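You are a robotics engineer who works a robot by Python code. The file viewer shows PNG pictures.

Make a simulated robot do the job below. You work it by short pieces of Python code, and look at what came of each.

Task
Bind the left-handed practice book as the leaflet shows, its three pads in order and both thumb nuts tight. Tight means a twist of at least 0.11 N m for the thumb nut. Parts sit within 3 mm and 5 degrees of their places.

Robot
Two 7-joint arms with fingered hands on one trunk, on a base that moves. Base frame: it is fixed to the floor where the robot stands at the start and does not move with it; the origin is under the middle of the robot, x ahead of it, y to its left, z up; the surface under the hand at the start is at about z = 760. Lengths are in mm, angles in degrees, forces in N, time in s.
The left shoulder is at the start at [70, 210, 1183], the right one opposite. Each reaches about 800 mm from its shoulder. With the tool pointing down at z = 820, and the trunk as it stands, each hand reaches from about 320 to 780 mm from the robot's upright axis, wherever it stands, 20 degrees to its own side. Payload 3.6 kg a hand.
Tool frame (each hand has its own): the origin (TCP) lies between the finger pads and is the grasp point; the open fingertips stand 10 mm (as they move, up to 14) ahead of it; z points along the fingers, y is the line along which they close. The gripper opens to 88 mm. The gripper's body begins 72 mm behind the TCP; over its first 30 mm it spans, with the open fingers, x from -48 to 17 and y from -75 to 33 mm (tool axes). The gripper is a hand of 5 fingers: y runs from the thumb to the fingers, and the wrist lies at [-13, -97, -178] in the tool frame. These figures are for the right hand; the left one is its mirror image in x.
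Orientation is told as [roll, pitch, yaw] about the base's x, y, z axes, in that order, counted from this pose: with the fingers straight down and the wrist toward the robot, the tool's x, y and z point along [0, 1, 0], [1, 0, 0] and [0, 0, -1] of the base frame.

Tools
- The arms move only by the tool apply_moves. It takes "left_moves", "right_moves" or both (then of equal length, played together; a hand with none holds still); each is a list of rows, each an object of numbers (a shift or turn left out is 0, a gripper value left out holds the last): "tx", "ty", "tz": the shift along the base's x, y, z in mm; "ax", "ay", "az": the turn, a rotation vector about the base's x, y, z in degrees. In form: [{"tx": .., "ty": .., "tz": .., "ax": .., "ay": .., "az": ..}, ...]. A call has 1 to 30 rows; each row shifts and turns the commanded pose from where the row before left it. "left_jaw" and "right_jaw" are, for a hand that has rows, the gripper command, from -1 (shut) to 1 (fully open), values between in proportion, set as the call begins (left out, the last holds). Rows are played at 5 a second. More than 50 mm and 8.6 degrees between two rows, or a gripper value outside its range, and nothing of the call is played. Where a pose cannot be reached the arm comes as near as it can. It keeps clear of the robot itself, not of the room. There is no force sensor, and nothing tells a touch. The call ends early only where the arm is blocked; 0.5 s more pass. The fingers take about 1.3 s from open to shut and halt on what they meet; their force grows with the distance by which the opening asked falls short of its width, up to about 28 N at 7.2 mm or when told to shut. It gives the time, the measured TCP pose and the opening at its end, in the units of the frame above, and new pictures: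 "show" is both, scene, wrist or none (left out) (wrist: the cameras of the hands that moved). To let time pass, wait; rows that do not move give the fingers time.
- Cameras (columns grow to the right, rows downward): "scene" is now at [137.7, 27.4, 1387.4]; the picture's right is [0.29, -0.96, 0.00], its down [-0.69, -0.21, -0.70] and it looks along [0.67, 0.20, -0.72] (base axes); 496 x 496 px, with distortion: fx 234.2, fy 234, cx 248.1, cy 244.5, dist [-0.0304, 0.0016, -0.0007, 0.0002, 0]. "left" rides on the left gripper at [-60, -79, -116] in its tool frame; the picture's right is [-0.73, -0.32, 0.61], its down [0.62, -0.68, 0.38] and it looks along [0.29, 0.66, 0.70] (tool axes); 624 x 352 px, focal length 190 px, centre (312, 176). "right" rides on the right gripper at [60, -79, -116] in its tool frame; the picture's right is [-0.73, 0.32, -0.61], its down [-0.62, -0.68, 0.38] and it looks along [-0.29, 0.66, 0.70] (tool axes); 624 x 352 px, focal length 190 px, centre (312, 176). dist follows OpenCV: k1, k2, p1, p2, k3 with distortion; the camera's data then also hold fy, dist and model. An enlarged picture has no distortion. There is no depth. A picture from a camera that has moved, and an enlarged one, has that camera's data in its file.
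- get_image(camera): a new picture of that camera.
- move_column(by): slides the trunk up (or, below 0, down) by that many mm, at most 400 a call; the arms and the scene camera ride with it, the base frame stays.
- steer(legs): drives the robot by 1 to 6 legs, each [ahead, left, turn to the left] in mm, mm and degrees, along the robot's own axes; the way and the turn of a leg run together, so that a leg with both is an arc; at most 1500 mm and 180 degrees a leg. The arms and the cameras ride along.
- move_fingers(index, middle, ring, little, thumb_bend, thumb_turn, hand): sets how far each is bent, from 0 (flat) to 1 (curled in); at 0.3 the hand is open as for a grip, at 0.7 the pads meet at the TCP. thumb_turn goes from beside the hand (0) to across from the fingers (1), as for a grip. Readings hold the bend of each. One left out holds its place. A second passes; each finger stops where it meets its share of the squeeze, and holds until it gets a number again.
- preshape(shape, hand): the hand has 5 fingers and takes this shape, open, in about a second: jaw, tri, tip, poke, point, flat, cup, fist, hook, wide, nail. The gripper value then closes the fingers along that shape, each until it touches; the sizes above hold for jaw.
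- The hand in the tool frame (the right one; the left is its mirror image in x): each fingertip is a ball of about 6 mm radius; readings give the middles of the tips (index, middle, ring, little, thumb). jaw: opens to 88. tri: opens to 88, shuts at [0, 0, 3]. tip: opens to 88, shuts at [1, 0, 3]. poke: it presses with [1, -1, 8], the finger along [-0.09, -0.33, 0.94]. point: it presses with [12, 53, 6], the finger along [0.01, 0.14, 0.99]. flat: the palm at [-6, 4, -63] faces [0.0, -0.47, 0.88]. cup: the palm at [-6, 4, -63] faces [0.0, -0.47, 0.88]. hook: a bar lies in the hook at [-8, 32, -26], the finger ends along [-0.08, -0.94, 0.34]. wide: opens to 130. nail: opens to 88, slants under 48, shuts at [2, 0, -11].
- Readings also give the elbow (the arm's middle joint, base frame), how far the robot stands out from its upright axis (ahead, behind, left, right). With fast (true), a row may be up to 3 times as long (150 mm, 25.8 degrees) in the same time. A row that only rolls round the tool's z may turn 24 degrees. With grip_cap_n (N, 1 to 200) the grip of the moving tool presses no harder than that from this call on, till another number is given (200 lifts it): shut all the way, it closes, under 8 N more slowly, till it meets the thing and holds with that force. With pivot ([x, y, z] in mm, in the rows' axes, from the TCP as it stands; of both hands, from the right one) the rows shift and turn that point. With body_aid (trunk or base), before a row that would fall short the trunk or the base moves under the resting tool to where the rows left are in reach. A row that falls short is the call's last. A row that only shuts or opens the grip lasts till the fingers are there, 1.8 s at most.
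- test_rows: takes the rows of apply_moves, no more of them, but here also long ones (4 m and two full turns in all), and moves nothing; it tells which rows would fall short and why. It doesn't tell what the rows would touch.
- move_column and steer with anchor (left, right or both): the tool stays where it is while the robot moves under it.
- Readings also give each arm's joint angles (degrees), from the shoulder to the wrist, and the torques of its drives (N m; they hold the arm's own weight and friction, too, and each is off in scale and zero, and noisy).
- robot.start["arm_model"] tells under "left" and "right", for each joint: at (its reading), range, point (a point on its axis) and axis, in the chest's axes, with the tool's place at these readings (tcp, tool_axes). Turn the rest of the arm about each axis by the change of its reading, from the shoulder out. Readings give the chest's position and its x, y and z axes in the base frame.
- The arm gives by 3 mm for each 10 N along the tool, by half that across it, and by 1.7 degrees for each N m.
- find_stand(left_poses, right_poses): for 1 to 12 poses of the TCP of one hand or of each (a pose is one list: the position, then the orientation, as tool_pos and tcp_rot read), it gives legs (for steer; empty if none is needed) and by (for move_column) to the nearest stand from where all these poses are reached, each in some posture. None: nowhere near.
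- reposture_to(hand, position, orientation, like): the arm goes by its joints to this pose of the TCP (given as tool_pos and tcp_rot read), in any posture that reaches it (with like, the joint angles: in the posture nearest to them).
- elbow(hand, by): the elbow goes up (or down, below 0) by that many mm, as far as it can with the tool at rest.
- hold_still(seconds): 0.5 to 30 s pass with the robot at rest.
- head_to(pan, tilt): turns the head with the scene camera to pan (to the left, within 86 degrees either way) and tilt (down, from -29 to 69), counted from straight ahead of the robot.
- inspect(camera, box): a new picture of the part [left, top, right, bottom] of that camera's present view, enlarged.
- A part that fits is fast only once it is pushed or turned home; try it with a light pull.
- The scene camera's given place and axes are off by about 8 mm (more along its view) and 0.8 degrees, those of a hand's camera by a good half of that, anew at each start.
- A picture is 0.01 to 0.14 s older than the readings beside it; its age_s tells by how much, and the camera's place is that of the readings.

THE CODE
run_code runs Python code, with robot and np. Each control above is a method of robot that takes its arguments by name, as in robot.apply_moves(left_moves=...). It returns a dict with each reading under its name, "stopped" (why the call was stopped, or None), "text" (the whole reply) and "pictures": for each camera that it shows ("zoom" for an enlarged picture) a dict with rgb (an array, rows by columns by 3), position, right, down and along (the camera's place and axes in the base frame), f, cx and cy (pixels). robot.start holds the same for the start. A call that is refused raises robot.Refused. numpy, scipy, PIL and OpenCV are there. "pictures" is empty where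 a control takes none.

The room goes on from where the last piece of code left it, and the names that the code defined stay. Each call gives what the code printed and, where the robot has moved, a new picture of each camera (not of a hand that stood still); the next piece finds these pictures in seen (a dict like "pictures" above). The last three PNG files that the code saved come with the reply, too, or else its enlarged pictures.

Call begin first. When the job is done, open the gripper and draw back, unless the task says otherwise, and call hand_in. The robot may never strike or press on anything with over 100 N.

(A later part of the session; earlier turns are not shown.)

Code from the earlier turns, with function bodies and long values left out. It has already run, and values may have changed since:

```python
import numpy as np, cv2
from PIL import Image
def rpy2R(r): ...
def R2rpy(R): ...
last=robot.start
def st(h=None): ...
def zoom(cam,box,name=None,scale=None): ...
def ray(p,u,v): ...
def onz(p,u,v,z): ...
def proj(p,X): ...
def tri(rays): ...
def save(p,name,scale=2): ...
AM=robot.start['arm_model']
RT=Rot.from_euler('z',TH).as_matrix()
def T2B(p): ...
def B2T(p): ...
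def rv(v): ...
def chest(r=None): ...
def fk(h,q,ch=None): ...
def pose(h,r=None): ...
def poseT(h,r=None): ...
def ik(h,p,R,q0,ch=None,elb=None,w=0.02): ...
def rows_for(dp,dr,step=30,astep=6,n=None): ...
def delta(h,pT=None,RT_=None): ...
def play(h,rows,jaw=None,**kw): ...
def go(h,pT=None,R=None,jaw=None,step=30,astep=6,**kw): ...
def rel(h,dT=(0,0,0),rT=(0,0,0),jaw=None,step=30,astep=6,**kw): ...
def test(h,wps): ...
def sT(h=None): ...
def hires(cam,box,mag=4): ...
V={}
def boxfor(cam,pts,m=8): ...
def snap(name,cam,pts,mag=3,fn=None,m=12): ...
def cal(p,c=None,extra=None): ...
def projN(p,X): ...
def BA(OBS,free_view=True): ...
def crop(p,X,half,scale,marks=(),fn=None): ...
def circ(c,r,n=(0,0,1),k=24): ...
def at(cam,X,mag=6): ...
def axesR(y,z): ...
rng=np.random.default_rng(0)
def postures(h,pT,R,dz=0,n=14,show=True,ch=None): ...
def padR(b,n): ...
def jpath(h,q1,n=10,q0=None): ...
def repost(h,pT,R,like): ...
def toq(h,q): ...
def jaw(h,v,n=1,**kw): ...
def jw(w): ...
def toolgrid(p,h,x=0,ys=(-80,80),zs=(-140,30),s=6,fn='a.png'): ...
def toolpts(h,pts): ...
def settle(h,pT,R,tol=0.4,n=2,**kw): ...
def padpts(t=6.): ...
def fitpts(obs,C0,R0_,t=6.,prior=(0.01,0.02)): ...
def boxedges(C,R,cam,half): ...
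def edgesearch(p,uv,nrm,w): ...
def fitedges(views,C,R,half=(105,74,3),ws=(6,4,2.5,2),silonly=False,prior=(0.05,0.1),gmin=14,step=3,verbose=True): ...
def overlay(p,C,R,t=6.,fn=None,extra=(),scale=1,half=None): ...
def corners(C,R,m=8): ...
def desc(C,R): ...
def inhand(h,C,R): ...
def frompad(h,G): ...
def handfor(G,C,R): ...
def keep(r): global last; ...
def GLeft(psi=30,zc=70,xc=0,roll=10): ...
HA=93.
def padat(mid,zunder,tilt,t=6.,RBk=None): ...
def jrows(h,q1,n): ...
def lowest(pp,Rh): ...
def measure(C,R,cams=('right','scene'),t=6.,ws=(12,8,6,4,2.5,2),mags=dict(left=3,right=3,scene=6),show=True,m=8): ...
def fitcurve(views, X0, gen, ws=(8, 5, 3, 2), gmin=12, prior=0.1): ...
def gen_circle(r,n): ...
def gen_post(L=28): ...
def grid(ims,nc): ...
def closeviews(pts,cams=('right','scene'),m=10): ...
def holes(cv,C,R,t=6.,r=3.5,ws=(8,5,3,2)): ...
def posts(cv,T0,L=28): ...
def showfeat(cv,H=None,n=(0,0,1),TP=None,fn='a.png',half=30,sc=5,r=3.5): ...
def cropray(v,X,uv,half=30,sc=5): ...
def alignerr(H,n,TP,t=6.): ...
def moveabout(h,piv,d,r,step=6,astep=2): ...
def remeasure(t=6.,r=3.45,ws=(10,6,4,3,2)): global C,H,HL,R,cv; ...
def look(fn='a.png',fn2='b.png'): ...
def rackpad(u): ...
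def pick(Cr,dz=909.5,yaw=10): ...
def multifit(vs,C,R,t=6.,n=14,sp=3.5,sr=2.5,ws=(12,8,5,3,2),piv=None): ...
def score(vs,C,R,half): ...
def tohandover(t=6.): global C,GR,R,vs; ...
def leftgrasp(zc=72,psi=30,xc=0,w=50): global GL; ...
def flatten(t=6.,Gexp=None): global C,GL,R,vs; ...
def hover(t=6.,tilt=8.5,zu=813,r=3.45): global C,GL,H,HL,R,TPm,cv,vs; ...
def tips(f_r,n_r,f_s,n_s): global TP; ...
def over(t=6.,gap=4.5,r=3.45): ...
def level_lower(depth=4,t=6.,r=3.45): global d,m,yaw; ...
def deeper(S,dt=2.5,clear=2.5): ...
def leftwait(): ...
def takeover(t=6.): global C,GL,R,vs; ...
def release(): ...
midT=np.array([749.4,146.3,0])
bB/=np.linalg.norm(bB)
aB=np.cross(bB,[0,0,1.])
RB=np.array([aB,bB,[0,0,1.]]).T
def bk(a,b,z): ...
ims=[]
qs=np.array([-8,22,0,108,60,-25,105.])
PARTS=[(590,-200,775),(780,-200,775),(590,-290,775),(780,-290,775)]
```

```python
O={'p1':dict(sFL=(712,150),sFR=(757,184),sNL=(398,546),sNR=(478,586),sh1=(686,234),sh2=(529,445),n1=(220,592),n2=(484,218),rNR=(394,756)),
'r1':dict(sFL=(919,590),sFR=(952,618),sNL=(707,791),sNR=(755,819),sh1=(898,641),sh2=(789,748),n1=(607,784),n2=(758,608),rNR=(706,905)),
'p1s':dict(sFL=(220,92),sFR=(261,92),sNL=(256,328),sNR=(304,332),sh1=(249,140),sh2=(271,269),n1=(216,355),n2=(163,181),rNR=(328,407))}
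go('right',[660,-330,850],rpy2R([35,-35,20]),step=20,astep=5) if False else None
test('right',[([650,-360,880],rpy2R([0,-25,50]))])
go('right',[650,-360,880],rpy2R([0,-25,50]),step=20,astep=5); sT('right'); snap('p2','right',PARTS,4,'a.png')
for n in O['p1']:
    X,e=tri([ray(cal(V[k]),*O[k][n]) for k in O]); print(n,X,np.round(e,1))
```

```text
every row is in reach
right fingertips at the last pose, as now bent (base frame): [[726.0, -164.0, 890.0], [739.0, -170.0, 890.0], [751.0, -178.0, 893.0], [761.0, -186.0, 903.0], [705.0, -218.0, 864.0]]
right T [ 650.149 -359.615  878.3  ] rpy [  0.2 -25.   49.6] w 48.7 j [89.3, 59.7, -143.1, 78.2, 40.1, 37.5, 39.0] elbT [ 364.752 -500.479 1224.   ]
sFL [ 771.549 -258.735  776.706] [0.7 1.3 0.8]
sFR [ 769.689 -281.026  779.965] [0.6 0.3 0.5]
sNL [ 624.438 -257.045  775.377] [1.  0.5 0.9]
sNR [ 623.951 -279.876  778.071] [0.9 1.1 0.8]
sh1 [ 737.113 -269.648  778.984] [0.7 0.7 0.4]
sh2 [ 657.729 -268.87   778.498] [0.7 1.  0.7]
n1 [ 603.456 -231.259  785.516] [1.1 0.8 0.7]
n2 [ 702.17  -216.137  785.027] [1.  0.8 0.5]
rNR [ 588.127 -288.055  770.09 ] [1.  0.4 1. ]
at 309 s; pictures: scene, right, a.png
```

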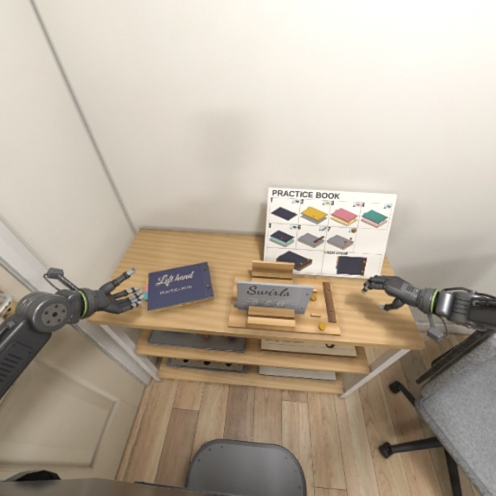

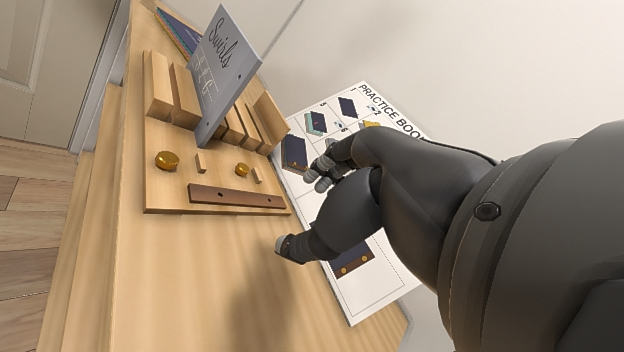

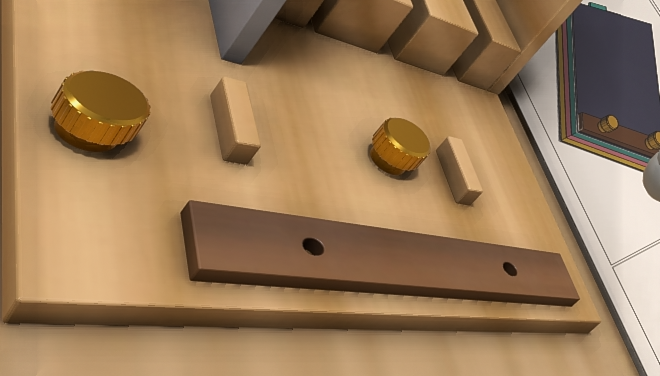

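```python
O['p2']=dict(sNL=(190,200),sNR=(198,268),sFL=(560,253),sFR=(579,299),sh1=(510,269),sh2=(313,246),n1=(104,94),n2=(405,137),rNR=(13,300))
Q={}
for n in O['p1']:
    X,e=tri([ray(cal(V[k]),*O[k][n]) for k in ('p1','p2','r1')]); Q[n]=X; print(n,X,np.round(e,1))
a=at('right',Q['n1']-[0,0,6]); b=at('right',Q['sNR']+[0,8,-3])
n1=Q['n1']
A=crop(a,n1-[0,0,6],90,4,[circ(n1,9),circ(n1-[0,0,1],10),circ(n1-[0,0,10],10),circ(n1-[0,0,15],7)])
B=crop(b,Q['sNR']+[0,8,-3],90,4,[np.array([Q[k]-[0,0,z] for k in ('sNR','sNL') for z in (0,2,4,6,8)])])
Image.fromarray(np.hstack([A,B])).save('a.png')
go('right',[680,-250,960],rpy2R([0,-10,20]),step=25,astep=5); sT('right')
```

```text
sFL [ 770.747 -258.823  778.203] [0.6 0.6 1.1]
sFR [ 771.52  -281.227  776.332] [0.4 0.2 0.6]
sNL [ 623.91  -257.575  778.318] [0.2 0.1 0.1]
sNR [ 624.071 -280.136  777.876] [0.7 0.6 1.2]
sh1 [ 737.622 -269.848  777.62 ] [0.6 0.4 1. ]
sh2 [ 657.757 -269.106  778.309] [0.6 0.6 1.1]
n1 [ 602.987 -231.763  787.013] [0.3 0.8 0.9]
n2 [ 702.038 -216.366  784.932] [0.7 0.5 1.1]
rNR [ 587.644 -288.391  771.646] [0.3 0.6 0.5]
right T [ 681.635 -249.453  960.   ] rpy [ -0.1 -10.3  20. ] w 48.7 j [83.1, 60.7, -106.0, 109.5, 37.4, -35.1, 58.1] elbT [ 368.385 -498.288 1221.1  ]
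at 311 s; pictures: scene, right, a.png
```

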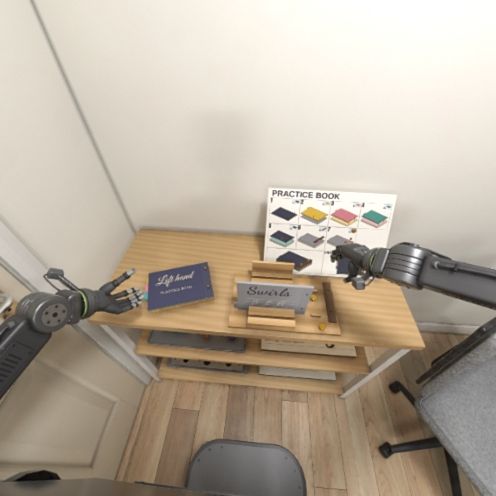

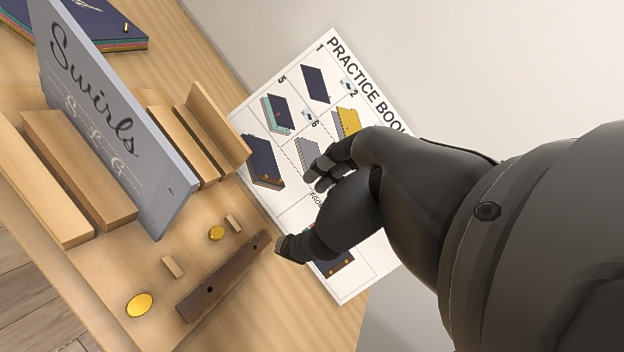

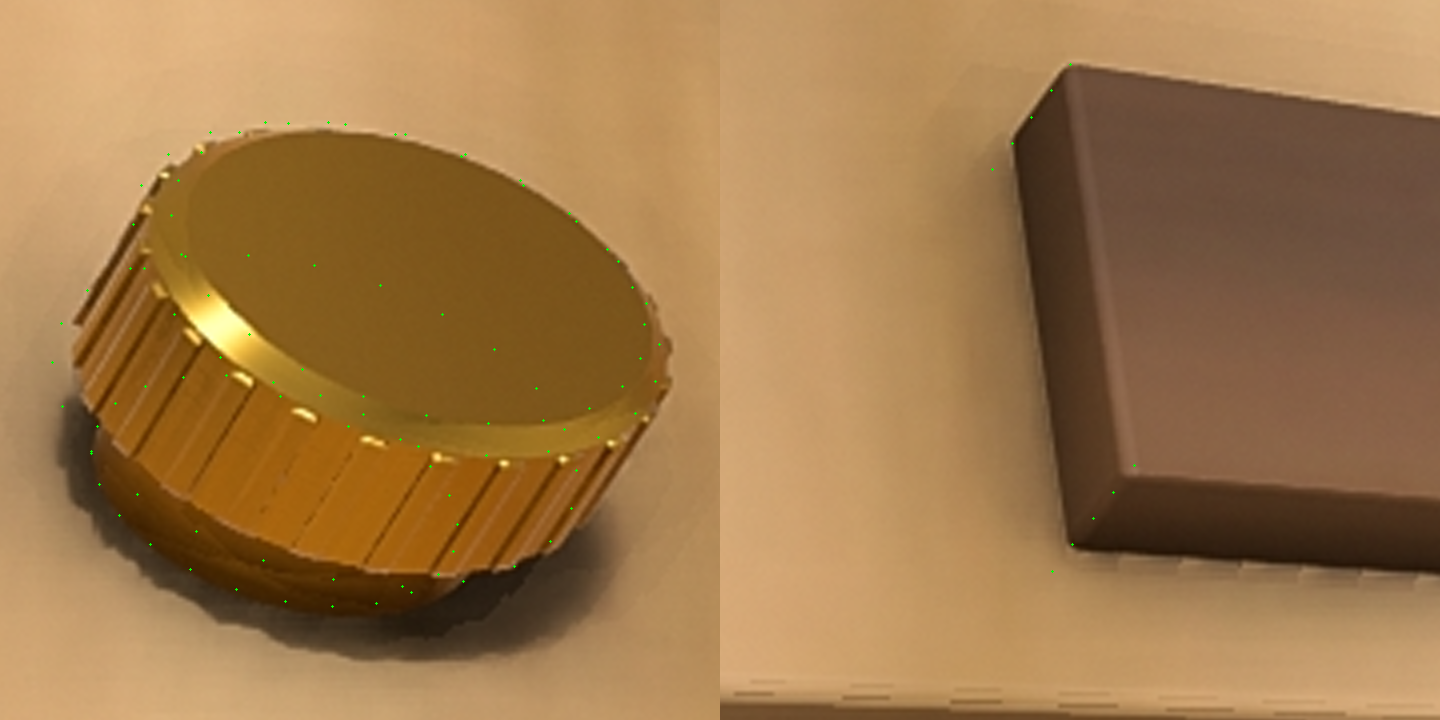

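```python
qs=np.array([-12,20,0,118,60,-25,105.]); jpath('left',qs,3)
play('left',jrows('left',qs,10)); sT('left')
go('right',[620,-220,1010],rpy2R([0,-5,10]),step=25); sT('right')
print(last['robot x, y, heading'],last['stands out'])
```

```text
tcp [608. 288. 945.] wr [ 455.  364. 1054.] el [ 166.  411. 1053.]
   tcp [618. 237. 960.] wr [ 452.  329. 1030.] el [ 163.  373. 1016.]
   tcp [627. 190. 986.] wr [ 452.  288. 1015.] el [164. 330. 985.]
   tcp [ 634.  150. 1022.] wr [ 455.  243. 1008.] el [169. 282. 963.]
left T [ 635.306  150.282 1019.5  ] rpy [-124.3   43.5   16.2] w 88.0 j [-11.7, 28.7, -5.9, 117.9, 51.9, -17.0, 118.6] elbT [174.121 324.782 980.3  ]
right T [ 618.748 -220.086 1012.3  ] rpy [-0.4 -5.  10.3] w 48.7 j [87.4, 61.8, -101.4, 127.2, 40.7, -60.3, 70.0] elbT [ 366.761 -498.607 1237.9  ]
[131.0, -2.3, 13.9] [554.0, 267.0, 425.0, 533.0]
at 316 s; pictures: scene, right, left
```

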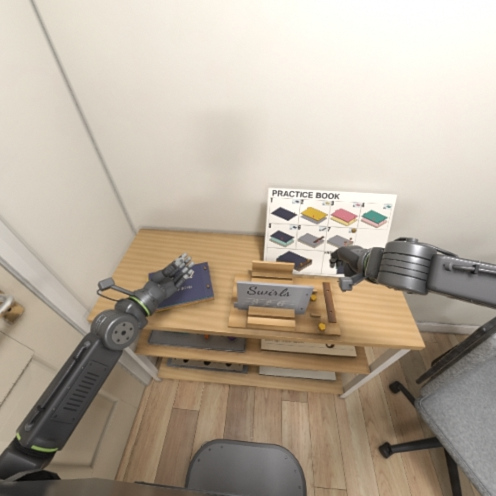

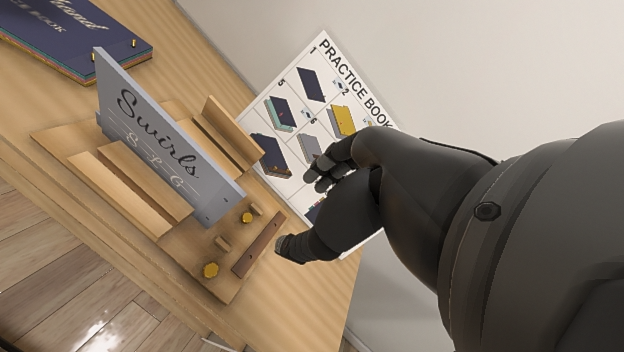

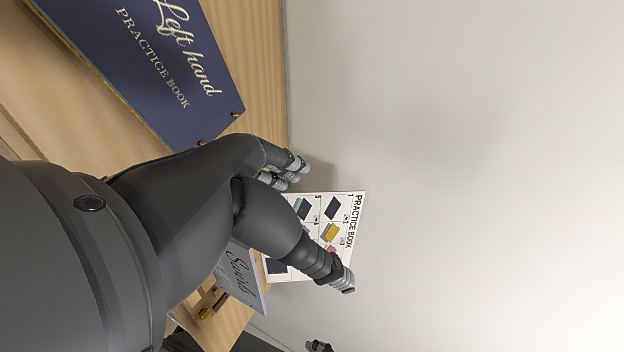

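```python
cp0,cR0=chest()
def stance(u,v,hd,z): return T2B([u+4,v,z]),RT@rv([0,0,hd])
def yawok(ch,p,yaws,h='right'):
    out=[]; lo,hi=np.array(AM[h]['range']).T
    for y in yaws:
        best=-1
        for q0 in ([70,20,-100,70,50,-40,65-y],[50,30,-70,70,20,-50,60-y],[85,20,-120,70,70,10,40-y]):
            q,e=ik(h,T2B(p),RT@rpy2R([0,0,y]),np.array(q0,float),ch,w=0.01)
            if e<1: best=max(best,q[3]); break
        out.append(int(best))
    return out
ys=list(range(-90,181,30)); print(ys)
for stc in [(228,-34,20,1253),(228,-34,20,1190),(260,-34,25,1253),(270,-20,30,1280)]:
    ch=stance(*stc); print(stc)
    for p in ([787,159,800],[712,134,800],[698,-269,785],[603,-231,785]): print('   ',p,yawok(ch,p,ys))
```

```text
[-90, -60, -30, 0, 30, 60, 90, 120, 150, 180]
(228, -34, 20, 1253)
    [787, 159, 800] [-1, -1, 31, 56, 64, 59, 41, -1, -1, -1]
    [712, 134, 800] [-1, 42, 65, 79, 85, 83, 73, 55, 20, -1]
    [698, -269, 785] [-1, 108, 113, 112, 106, 97, 86, 76, 71, 71]
    [603, -231, 785] [-1, -1, -1, 126, 122, 115, 107, 100, 96, 96]
(228, -34, 20, 1190)
    [787, 159, 800] [-1, -1, 51, 69, 75, 71, 57, 18, -1, -1]
    [712, 134, 800] [-1, 57, 76, 89, 95, 93, 83, 67, 46, -1]
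    [698, -269, 785] [-1, 118, 124, 123, 117, 107, 96, 87, 82, 82]
    [603, -231, 785] [-1, -1, -1, 138, 133, 126, 118, 111, 107, 106]
(260, -34, 25, 1253)
    [787, 159, 800] [-1, 14, 54, 71, 78, 75, 63, 38, -1, -1]
    [712, 134, 800] [-1, 59, 76, 89, 95, 94, 86, 72, 53, 31]
    [698, -269, 785] [-1, 115, 119, 118, 112, 104, 94, 87, 83, 84]
    [603, -231, 785] [-1, -1, 129, 129, 125, 119, 113, 108, 105, 105]
(270, -20, 30, 1280)
    [787, 159, 800] [-1, 38, 62, 76, 82, 80, 69, 49, -1, -1]
    [712, 134, 800] [-1, 66, 81, 92, 98, 97, 89, 77, 61, 45]
    [698, -269, 785] [-1, 113, 116, 114, 107, 99, 90, 83, 81, 83]
    [603, -231, 785] [-1, -1, 125, 123, 119, 114, 108, 104, 102, 103]
at 316 s; pictures: none, as the robot has not moved
```

```python
keep(robot.steer(legs=[[0,0,22],[103,-42,0]])); print(last['robot x, y, heading'],B2T([*last['robot x, y, heading'][:2],0])); sT()
keep(robot.head_to(pan=-20,tilt=52))
```

```text
[241.0, 26.4, 35.7] [240.285 -32.268   0.   ]
left T [ 639.964  323.125 1020.1  ] rpy [-124.4   43.6   38. ] w 88.0 j [-11.8, 28.7, -5.8, 117.9, 51.9, -17.0, 118.6] elbT [149.412 311.942 979.4  ]
right T [ 763.276  -26.537 1011.6  ] rpy [-0.4 -4.9 32.2] w 48.7 j [87.4, 61.8, -101.4, 127.1, 40.9, -60.1, 69.8] elbT [ 635.361 -382.739 1234.6  ]
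at 321 s; pictures: scene, right, left
```

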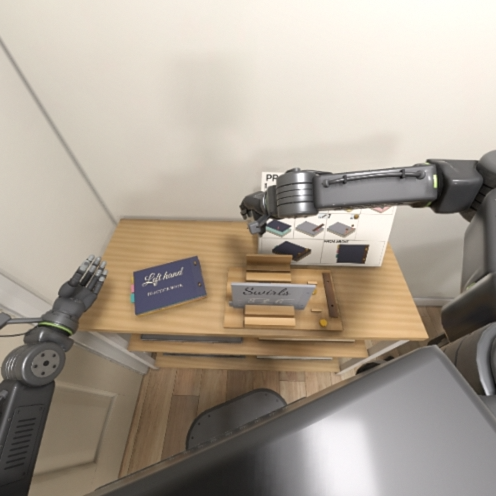

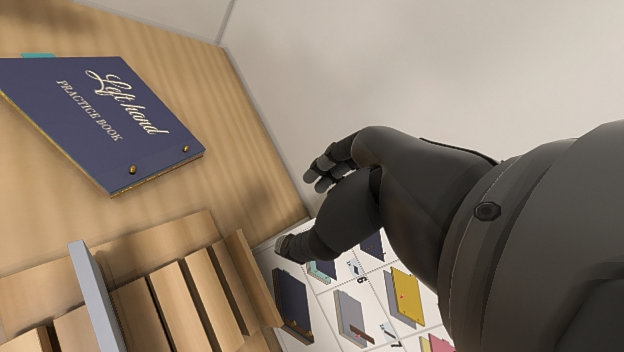

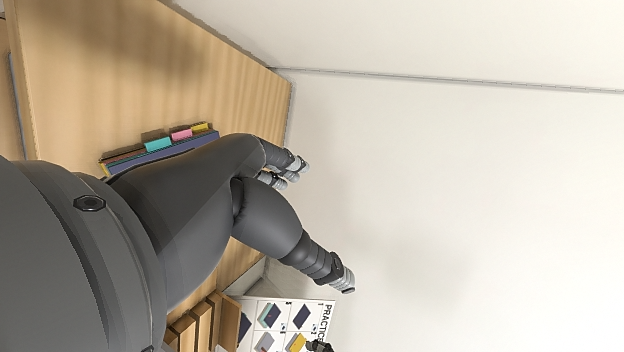

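```python
go('right',[690,-200,990],rpy2R([0,0,55]),step=25,astep=5)
R90=rpy2R([0,0,90]); test('right',[([698,-269,880],R90),([698,-269,780],R90)])
go('right',[698,-269,860],R90,step=20,astep=5); sT('right')
keep(robot.preshape(shape='nail',hand='right')); print(last['right_fingertips'],last['right_grip_width'])
for w in (48,34,22,10):
    jaw('right',jw(w),2); print(w,last['right_fingertips'],last['right_grip_width'],last['right_bend'])
jaw('right',jw(34),2)
snap('t','right',PARTS+list(toolpts('right',[[0,-30,0],[0,30,0]])),3,'a.png');
```

```text
every row is in reach
right fingertips at the last pose, as now bent (base frame): [[729.0, -65.0, 777.0], [742.0, -62.0, 777.0], [756.0, -58.0, 780.0], [768.0, -53.0, 791.0], [749.0, -125.0, 778.0]]
right T [ 697.058 -268.722  859.9  ] rpy [-0.1  0.2 90.2] w 48.7 j [76.1, 89.1, -117.5, 102.0, 131.1, -36.6, -90.9] elbT [ 518.782 -477.921 1230.2  ]
[[0.2, 48.6, 1.9], [-7.7, -3.2, -35.3], [-20.7, -6.3, -42.9], [-30.6, -8.4, -46.8], [-0.3, -49.7, 1.2]] 82.9
48 [[-0.3, 31.1, -10.6], [-6.8, -2.9, -40.2], [-21.0, -6.5, -45.4], [-29.9, -7.7, -50.7], [-0.7, -29.9, -10.7]] 48.1 [0.55, 0.93, 0.95, 0.96, 0.38, 1.0]
34 [[0.4, 22.3, -10.2], [-6.7, -2.9, -38.0], [-21.7, -5.5, -47.2], [-30.5, -7.5, -51.8], [1.3, -22.7, -11.2]] 33.4 [0.63, 0.93, 0.95, 0.96, 0.44, 1.0]
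22 [[1.9, 17.2, -9.8], [-6.7, -2.9, -38.0], [-21.3, -6.0, -46.1], [-30.0, -6.9, -51.6], [1.1, -17.1, -10.5]] 21.3 [0.71, 0.93, 0.95, 0.96, 0.5, 1.0]
10 [[3.6, 10.6, -9.7], [-7.2, -2.9, -40.1], [-21.3, -6.0, -46.1], [-31.8, -7.1, -52.3], [2.4, -12.3, -11.8]] 9.7 [0.73, 0.93, 0.95, 0.96, 0.5, 1.0]
at 334 s; pictures: scene, right, a.png
```

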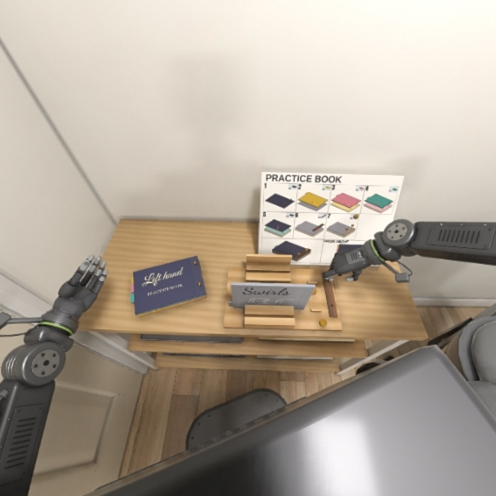

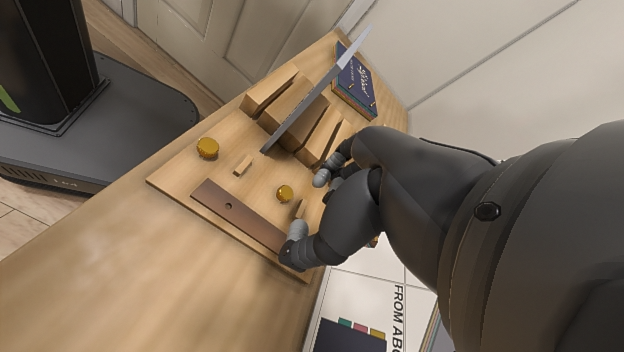

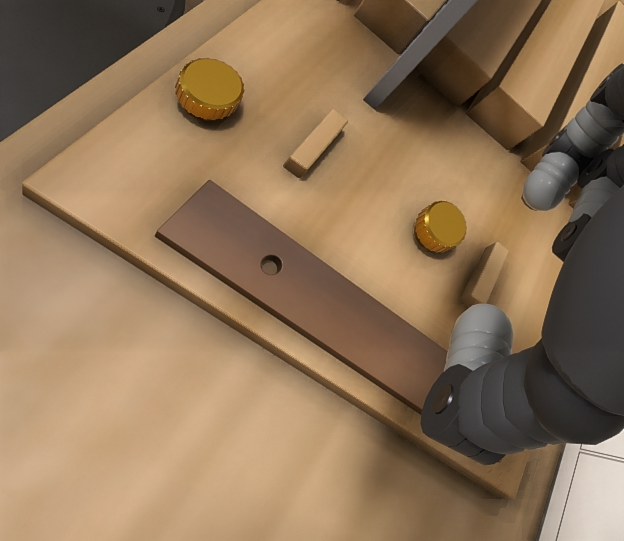

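```python
q=cal(V['t'])
for n,uv,z in (('sNL',(211,181),778),('sNR',(156,233),778),('sh2',(271,264),778),('n1',(210,82),786.3),('n2',(444,221),786.3),('rNR',(23,185),771.5)): print(n,onz(q,*uv,z),Q[n])
go('right',[686,-269.3,800],R90,step=15); settle('right',[686,-269.3,800],R90,tol=0.8); sT('right'); print(last['right_fingertips'])
v=snap('t','right',list(toolpts('right',[[0,-40,0],[0,40,-20]]))+[Q['sNL'],Q['sNR'],Q['n2']],4); s=snap('t','scene',PARTS,6)
SC=np.array([697.7,-269.4,774.9]); SR=padR([1,-0.008,0],[0,0,1]); SH=(11.1,73.6,3.)
overlay(v,SC,SR,fn='a.png',half=SH); overlay(s,SC,SR,fn='b.png',half=SH,scale=2);
```

```text
sNL [ 625.28  -256.278  778.   ] [ 623.91  -257.575  778.318]
sNR [ 624.615 -280.338  778.   ] [ 624.071 -280.136  777.876]
sh2 [ 657.742 -267.973  778.   ] [ 657.757 -269.106  778.309]
n1 [ 603.097 -231.136  786.3  ] [ 602.987 -231.763  787.013]
n2 [ 701.13  -215.779  786.3  ] [ 702.038 -216.366  784.932]
rNR [ 588.914 -287.569  771.5  ] [ 587.644 -288.391  771.646]
right T [ 684.931 -268.605  799.8  ] rpy [ 0.3  0.1 90. ] w 33.5 j [66.0, 81.8, -118.4, 95.0, 145.3, -29.4, -106.3] elbT [ 543.624 -460.375 1208.   ]
[[0.6, 22.9, -9.9], [-7.6, -3.2, -39.8], [-21.3, -6.0, -46.1], [-31.8, -7.1, -52.3], [1.7, -24.0, -12.3]]
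at 337 s; pictures: scene, right, a.png, b.png
```

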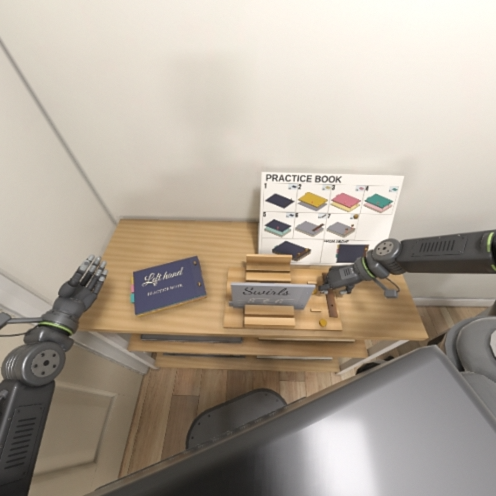

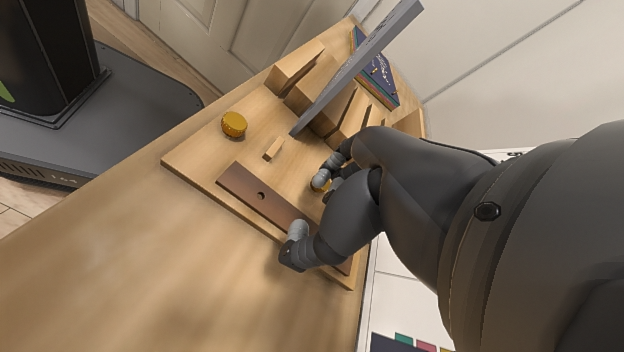

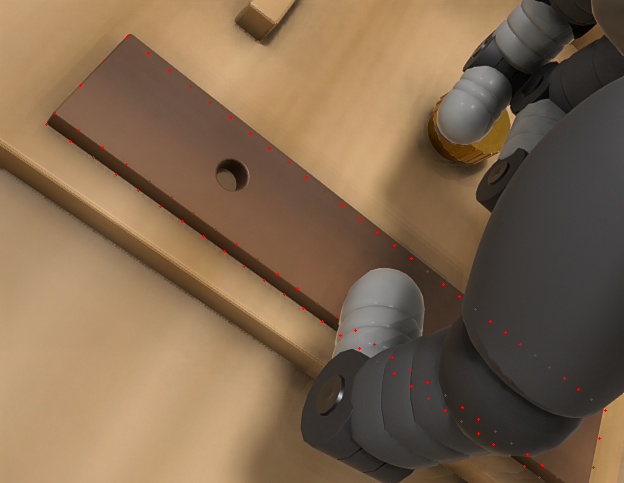

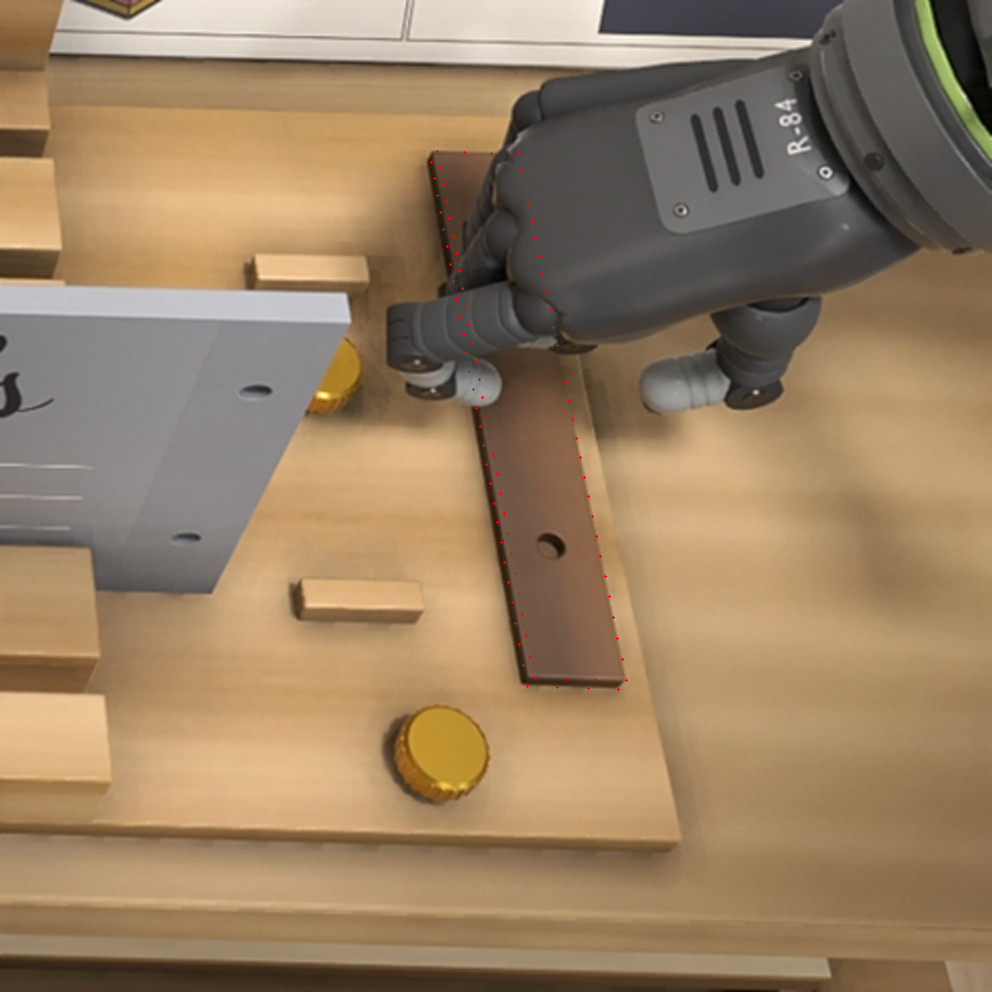

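```python
rel('right',[0,0,-15],jaw=jw(29),step=6); sT('right'); print(last['right_fingertips'][0],last['right_fingertips'][4])
o,_=poseT('right'); rel('right',[0,-268.8-o[1],773-o[2]],step=4); sT('right')
for i in range(3):
    rel('right',[0,0,-2.2]); print(poseT('right')[0],last['right_fingertips'][0],last['right_fingertips'][4],last['right_joint torques'])
v=snap('t','right',list(toolpts('right',[[0,-35,0],[0,35,-20]])),6,'a.png'); s=snap('t','scene',[[686,-269,780]],6); Image.fromarray(crop(s,np.array([686,-269,785.]),110,4)).save('b.png')
```

```text
right T [ 686.341 -269.984  785.3  ] rpy [ 0.3  0.1 90.1] w 29.4 j [62.7, 79.5, -117.2, 92.2, 149.5, -28.7, -110.5] elbT [ 550.918 -457.544 1199.7  ]
[2.7, 19.9, -11.2] [1.5, -20.9, -11.5]
right T [ 684.806 -267.029  772.8  ] rpy [ 0.3  0.1 90.1] w 29.4 j [55.2, 78.0, -110.2, 90.3, 149.3, -28.5, -111.2] elbT [ 554.805 -450.162 1189.   ]
[ 685.774 -266.445  771.6  ] [2.7, 19.9, -11.2] [1.5, -20.9, -11.5] [6.01, 6.08, 3.14, 0.56, 0.24, -0.28, 0.09]
[ 685.9   -268.433  769.5  ] [2.7, 19.9, -11.2] [1.5, -20.9, -11.5] [5.97, 6.45, 3.42, 0.06, 0.34, -0.16, -0.02]
[ 685.269 -268.071  766.2  ] [2.7, 19.9, -11.2] [1.5, -20.9, -11.5] [6.25, 6.34, 3.51, 1.05, 0.31, -0.24, 0.01]
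at 341 s; pictures: scene, right, a.png, b.png
```

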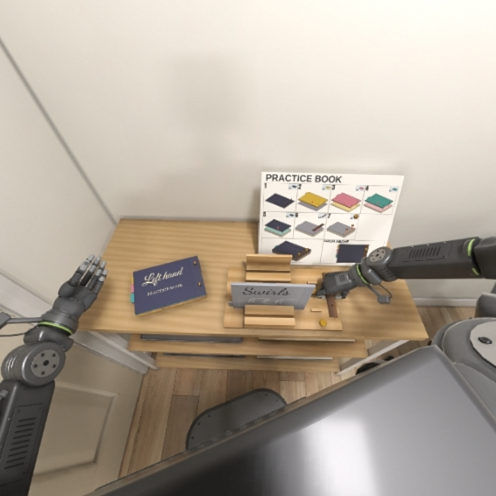

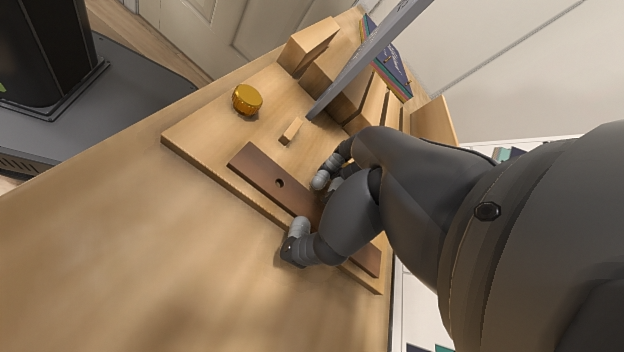

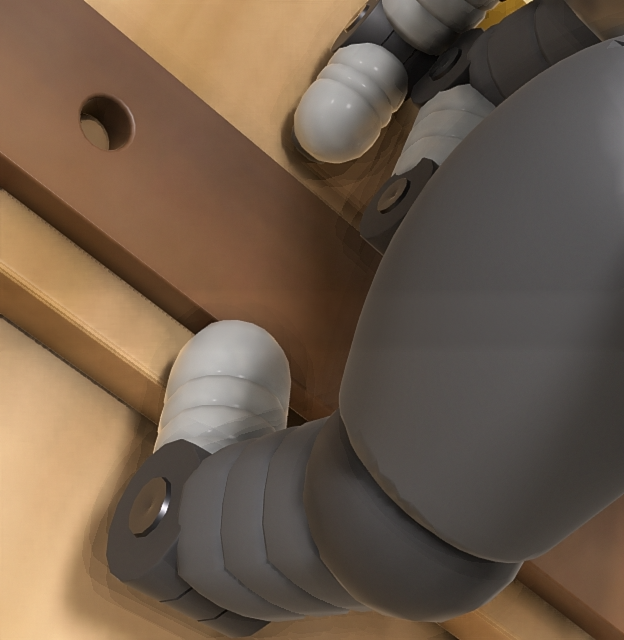

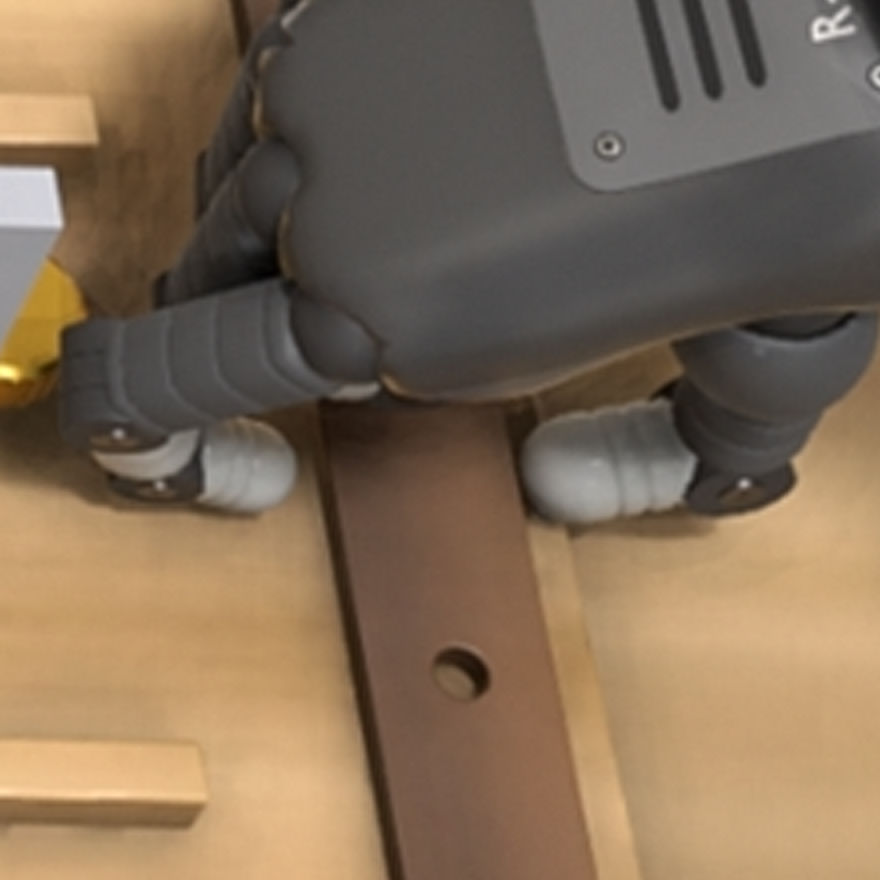

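```python
rel('right',[0,-0.8,-1.5]); print(poseT('right')[0],last['right_fingertips'][0],last['right_fingertips'][4],last['right_joint torques'])
jaw('right',-1,1,grip_cap_n=5); jaw('right',-1,2); print(poseT('right')[0],last['right_fingertips'][0],last['right_fingertips'][4],last['right_grip_width'])
v=snap('t','right',list(toolpts('right',[[0,-35,0],[0,35,-20]])),6,'c.png')
rel('right',[0,0,16],step=8); print(poseT('right')[0],last['right_fingertips'][0],last['right_fingertips'][4],last['right_grip_width'])
v=snap('t','right',list(toolpts('right',[[70,-35,0],[70,35,0],[-80,35,0],[-80,-35,0]])),4,'a.png'); s=snap('t','scene',[[686,-269,780]],6,'b.png')
```

```text
[ 685.267 -267.246  766.2  ] [2.7, 19.9, -11.2] [1.5, -20.9, -11.5] [5.46, 6.7, 3.07, 0.5, 0.21, -0.24, 0.03]
[ 685.074 -267.611  766.6  ] [2.0, 14.5, -9.9] [1.6, -16.3, -10.4] 19.0
[ 685.441 -269.041  780.3  ] [2.0, 14.5, -9.9] [1.6, -16.3, -10.4] 18.4
at 345 s; pictures: scene, right, c.png, a.png, b.png
```

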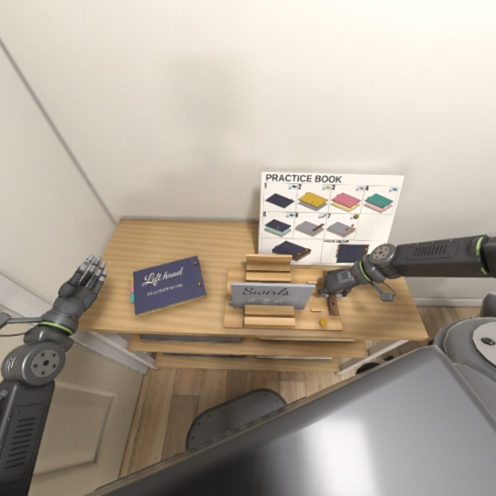

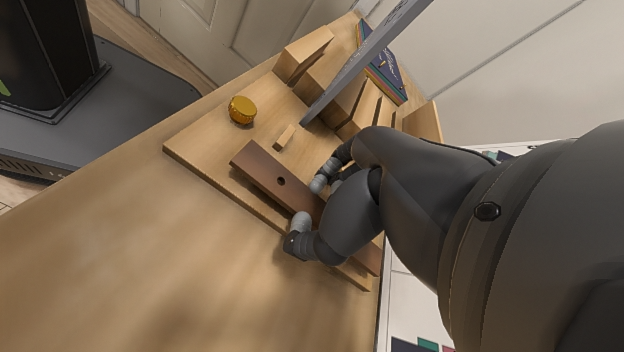

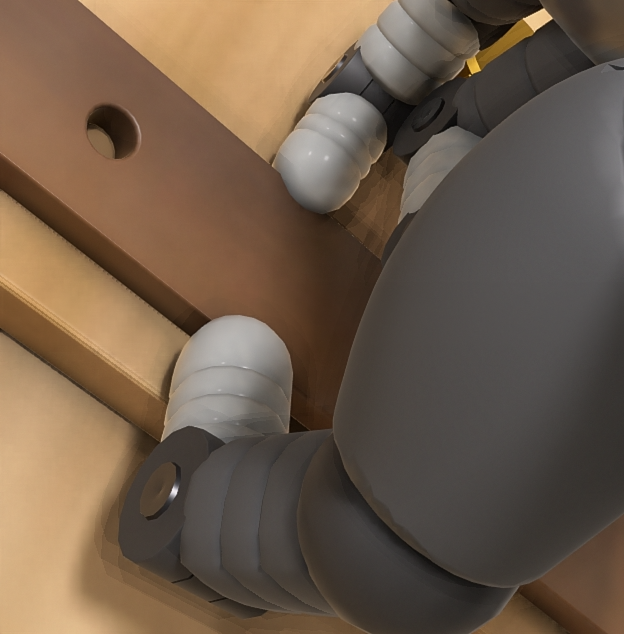

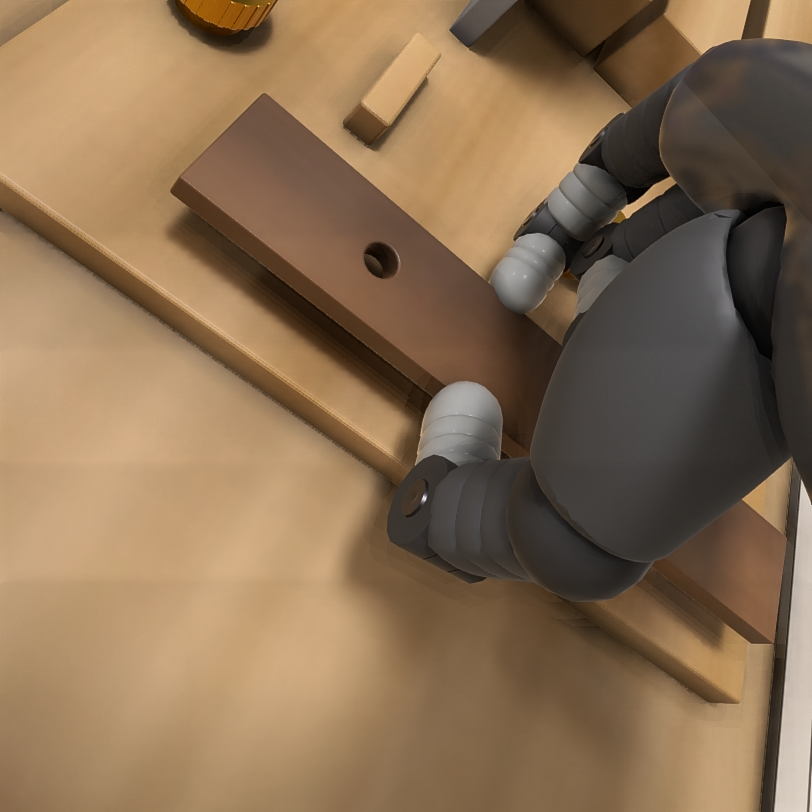

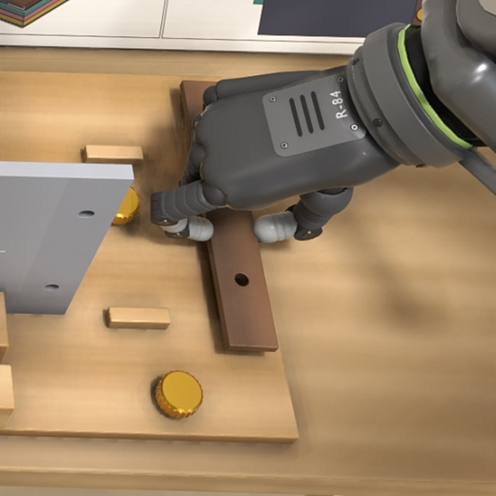

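```python
def fitbox(vs,C,R,half,n=10,sp=1.5,sr=1.5,ws=(10,6,4,3,2),piv=None,files=('a.png','b.png','c.png')):
    best=None
    for i in range(n):
        k=0 if i==0 else 1; dr=rv(k*rng.normal(0,sr,3)); pv=C if piv is None else piv
        try: c,r_=fitedges(vs,pv+dr@(C-pv)+k*rng.normal(0,sp,3),dr@R,half=half,ws=ws,verbose=False,step=3)
        except Exception as ex: continue
        sc=score(vs,c,r_,half)
        if best is None or sc>best[0]: best=(sc,c,r_)
    c,r_=best[1:]; print('score',round(best[0],3)); desc(c,r_)
    for v,fn in zip(vs,files): overlay(v,c,r_,fn=fn,half=half,extra=[circ(c+r_@[0,b_,3],3.5,r_[:,2],10) for b_ in (40,-40)])
    return c,r_
Cs,Rs=fitbox([v,s],SC+[0,0.5,14],SR,SH); GS=inhand('right',Cs,Rs); print(GS)
rel('right',[0,0,60],step=8); rel('right',[0,0,105],step=15); sT('right')
Cs,Rs=frompad('right',GS); pts=[Cs+Rs@[a_,b_,0] for a_ in(-15,15) for b_ in (-78,78)]
v=snap('t','right',pts,4); s=snap('t','scene',pts,6)
Cs,Rs=fitbox([v,s],Cs,Rs,SH); GS=inhand('right',Cs,Rs); print(GS)
```

```text
score 0.572
C [ 696.78  -269.721  790.427] a [-0.016 -0.996 -0.084] b [ 1.    -0.017  0.007] n [-0.008 -0.084  0.996]
(array([-11.284,  -0.717, -10.185]), array([[ 0.017, -1.   ,  0.013],
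       [-0.996, -0.018, -0.085],
       [ 0.085, -0.012, -0.996]]))
right T [ 685.657 -268.167  945.4  ] rpy [ 0.2  0.1 90.1] w 18.4 j [68.1, 99.7, -95.5, 113.4, 122.8, -47.4, -77.0] elbT [ 474.783 -497.113 1256.6  ]
score 0.518
C [ 696.558 -267.633  953.376] a [-0.005 -0.998  0.07 ] b [ 1.    -0.003  0.026] n [-0.026  0.07   0.997]
(array([-10.874,   0.501,  -8.015]), array([[ 0.007, -1.   ,  0.029],
       [-0.998, -0.005,  0.068],
       [-0.068, -0.029, -0.997]]))
at 349 s; pictures: scene, right, a.png, b.png
```

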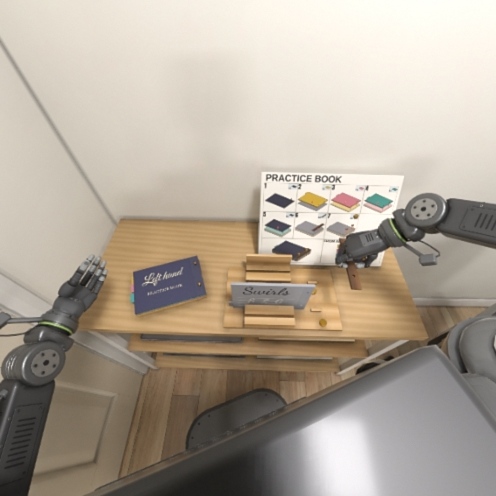

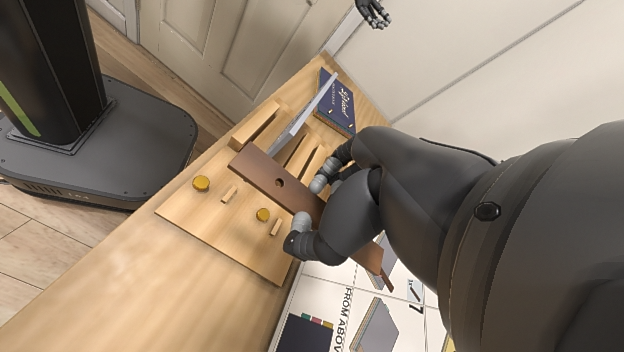

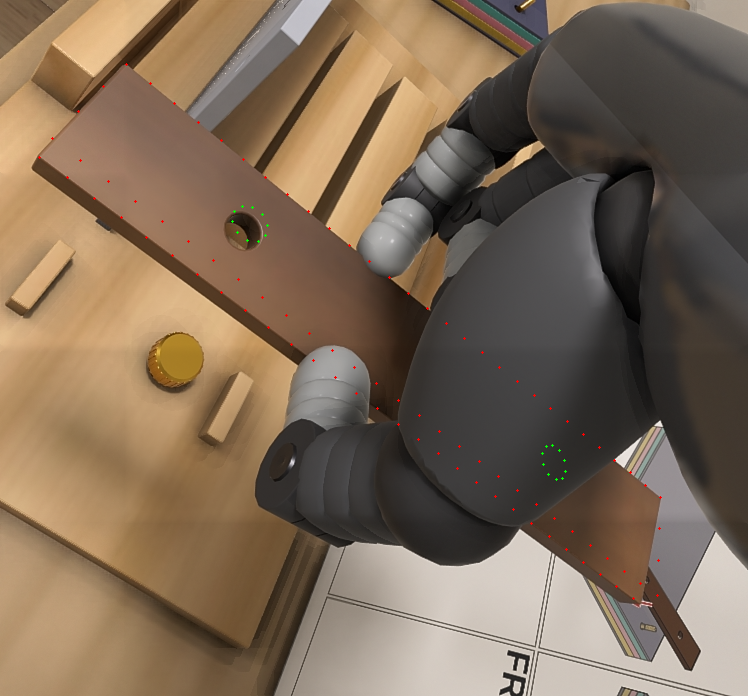

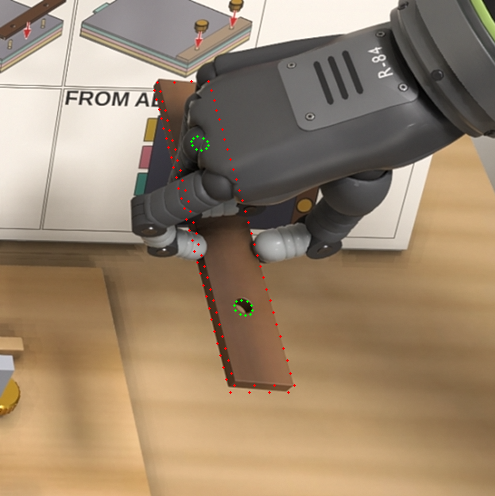

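```python
RLV=rpy2R([0,-20,-45]); pLV=np.array([690,290,850.])
out=postures('left',pLV,RLV,n=16)
```

```text
m   1 [ 20.   6.   5.  77.  59. -80. -74.] [334. 268. 975.]
  m   5 [ 20.  10.  -0.  77.  64. -76. -72.] [326. 284. 977.]
  m  10 [ 20.  16.  -8.  77.  70. -71. -70.] [316. 308. 983.]
  m  15 [ 21.  21. -14.  77.  76. -66. -68.] [310. 328. 991.]
  m  18 [ 22.  24. -19.  77.  80. -63. -67.] [306. 341. 998.]
  m  21 [ 23.  26. -23.  77. -97.  60. 113.] [ 305.  352. 1005.]
  m  28 [ 27.  33. -34.  77. -89.  53. 114.] [ 303.  378. 1024.]
  m  30 [ 28.  34. -36.  77. -87.  51. 114.] [ 303.  383. 1028.]
  m  31 [ 29.  34. -38.  77.  94. -50. -66.] [ 303.  386. 1031.]
  m  36 [ 33.  38. -47.  77. -79.  45. 113.] [ 306.  401. 1047.]
  m  41 [ 38.  41. -56.  77. -72.  40. 111.] [ 310.  415. 1065.]
  m  43 [ 41.  42. -61.  77. -67.  38. 109.] [ 314.  421. 1074.]
  m  44 [ 41.  42. -62.  77. 114. -37. -71.] [ 314.  422. 1076.]
  m   1 [  78.   41. -125.   77. -163.  -24. -124.] [ 381.  441. 1184.]
  m  16 [  81.   39. -131.   77.   27.   25.   49.] [ 390.  438. 1194.]
  m   1 [ 88. -14. 145.  77. 121.  80.  30.] [ 526.  239. 1215.]
at 349 s; pictures: none, as the robot has not moved
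```

```python
ph=np.array([670,260,960.])
qA,e=ik('left',T2B(ph),RT@RLV,np.array([35,40,-45,95,90,-60,-66.])); print(qA,e); jpath('left',qA,8)
qB,e=ik('left',T2B(ph),RT@RLV,np.array([35,40,-45,95,-87,60,114.])); print(qB,e); jpath('left',qB,8)
```

```text
[ 32.083  44.061 -38.887 100.766  87.149 -51.406 -40.789] 0.008444007685601586
   tcp [ 638.  321. 1021.] wr [ 437.  341. 1007.] el [147. 310. 980.]
   tcp [ 656.  293. 1015.] wr [ 459.  342. 1015.] el [169. 326. 982.]
   tcp [ 668.  268. 1007.] wr [ 480.  343. 1024.] el [190. 342. 988.]
   tcp [674. 248. 997.] wr [ 499.  345. 1034.] el [209. 357. 996.]
   tcp [675. 236. 986.] wr [ 517.  349. 1044.] el [ 228.  372. 1006.]
   tcp [675. 232. 975.] wr [ 533.  353. 1055.] el [ 244.  386. 1018.]
   tcp [673. 235. 967.] wr [ 547.  359. 1067.] el [ 260.  399. 1033.]
   tcp [671. 245. 961.] wr [ 560.  367. 1080.] el [ 273.  412. 1048.]
   tcp [670. 260. 960.] wr [ 571.  376. 1094.] el [ 284.  423. 1065.]
[ 32.556  44.457 -39.675 100.771 -92.464  50.867 139.265] 0.009143763227874507
   tcp [ 638.  321. 1021.] wr [ 437.  341. 1007.] el [147. 310. 980.]
   tcp [ 658.  323. 1052.] wr [ 459.  342. 1015.] el [169. 326. 983.]
   tcp [ 671.  308. 1085.] wr [ 480.  343. 1024.] el [190. 342. 988.]
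   tcp [ 676.  279. 1108.] wr [ 500.  345. 1034.] el [210. 358. 996.]
   tcp [ 677.  242. 1112.] wr [ 517.  348. 1044.] el [ 228.  373. 1007.]
   tcp [ 674.  211. 1093.] wr [ 533.  353. 1056.] el [ 245.  387. 1019.]
   tcp [ 671.  198. 1054.] wr [ 548.  359. 1068.] el [ 260.  400. 1034.]
   tcp [ 670.  213. 1005.] wr [ 560.  367. 1080.] el [ 273.  413. 1050.]
   tcp [670. 260. 960.] wr [ 572.  376. 1094.] el [ 284.  425. 1067.]
at 349 s; pictures: none, as the robot has not moved
```

```python
play('left',jrows('left',qA,26)); sT('left')
go('left',pLV+[-10,10,0],RLV,step=20); sT('left')
GS=(np.array([-11.2,-0.7,-9.3]),rv([0,0,0])@np.array([[0.012,-1,0.01],[-1,-0.012,0.],[0,-0.01,-1.]])); U_,_,V_=np.linalg.svd(GS[1]); GS=(GS[0],U_@V_)
pS,RS=handfor(GS,np.array([749.4,146.3,828.]),RB); print(pS,R2rpy(RS))
test('right',[([715,-100,945],rpy2R([0,0,95])),([pS[0],pS[1],945],RS),(pS,RS),(pS-[0,0,45],RS)])
```

```text
left T [672.754 262.472 958.2  ] rpy [ -0.1 -20.  -45.1] w 88.0 j [103.8, 44.5, -140.4, 100.7, 31.9, 15.6, 51.8] elbT [ 362.542  459.668 1284.5  ]
left T [680.137 298.967 851.5  ] rpy [ -0.2 -20.1 -45. ] w 88.0 j [82.7, 41.6, -131.5, 79.8, 26.3, 25.1, 48.7] elbT [ 379.378  447.775 1194.3  ]
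[738.5   143.267 818.812] [  0.573  -0.003 109.1  ]
every row is in reach
right fingertips at the last pose, as now bent (base frame): [[672.0, 327.0, 784.0], [689.0, 318.0, 822.0], [702.0, 323.0, 828.0], [711.0, 328.0, 832.0], [689.0, 300.0, 785.0]]
at 356 s; pictures: scene, left
```

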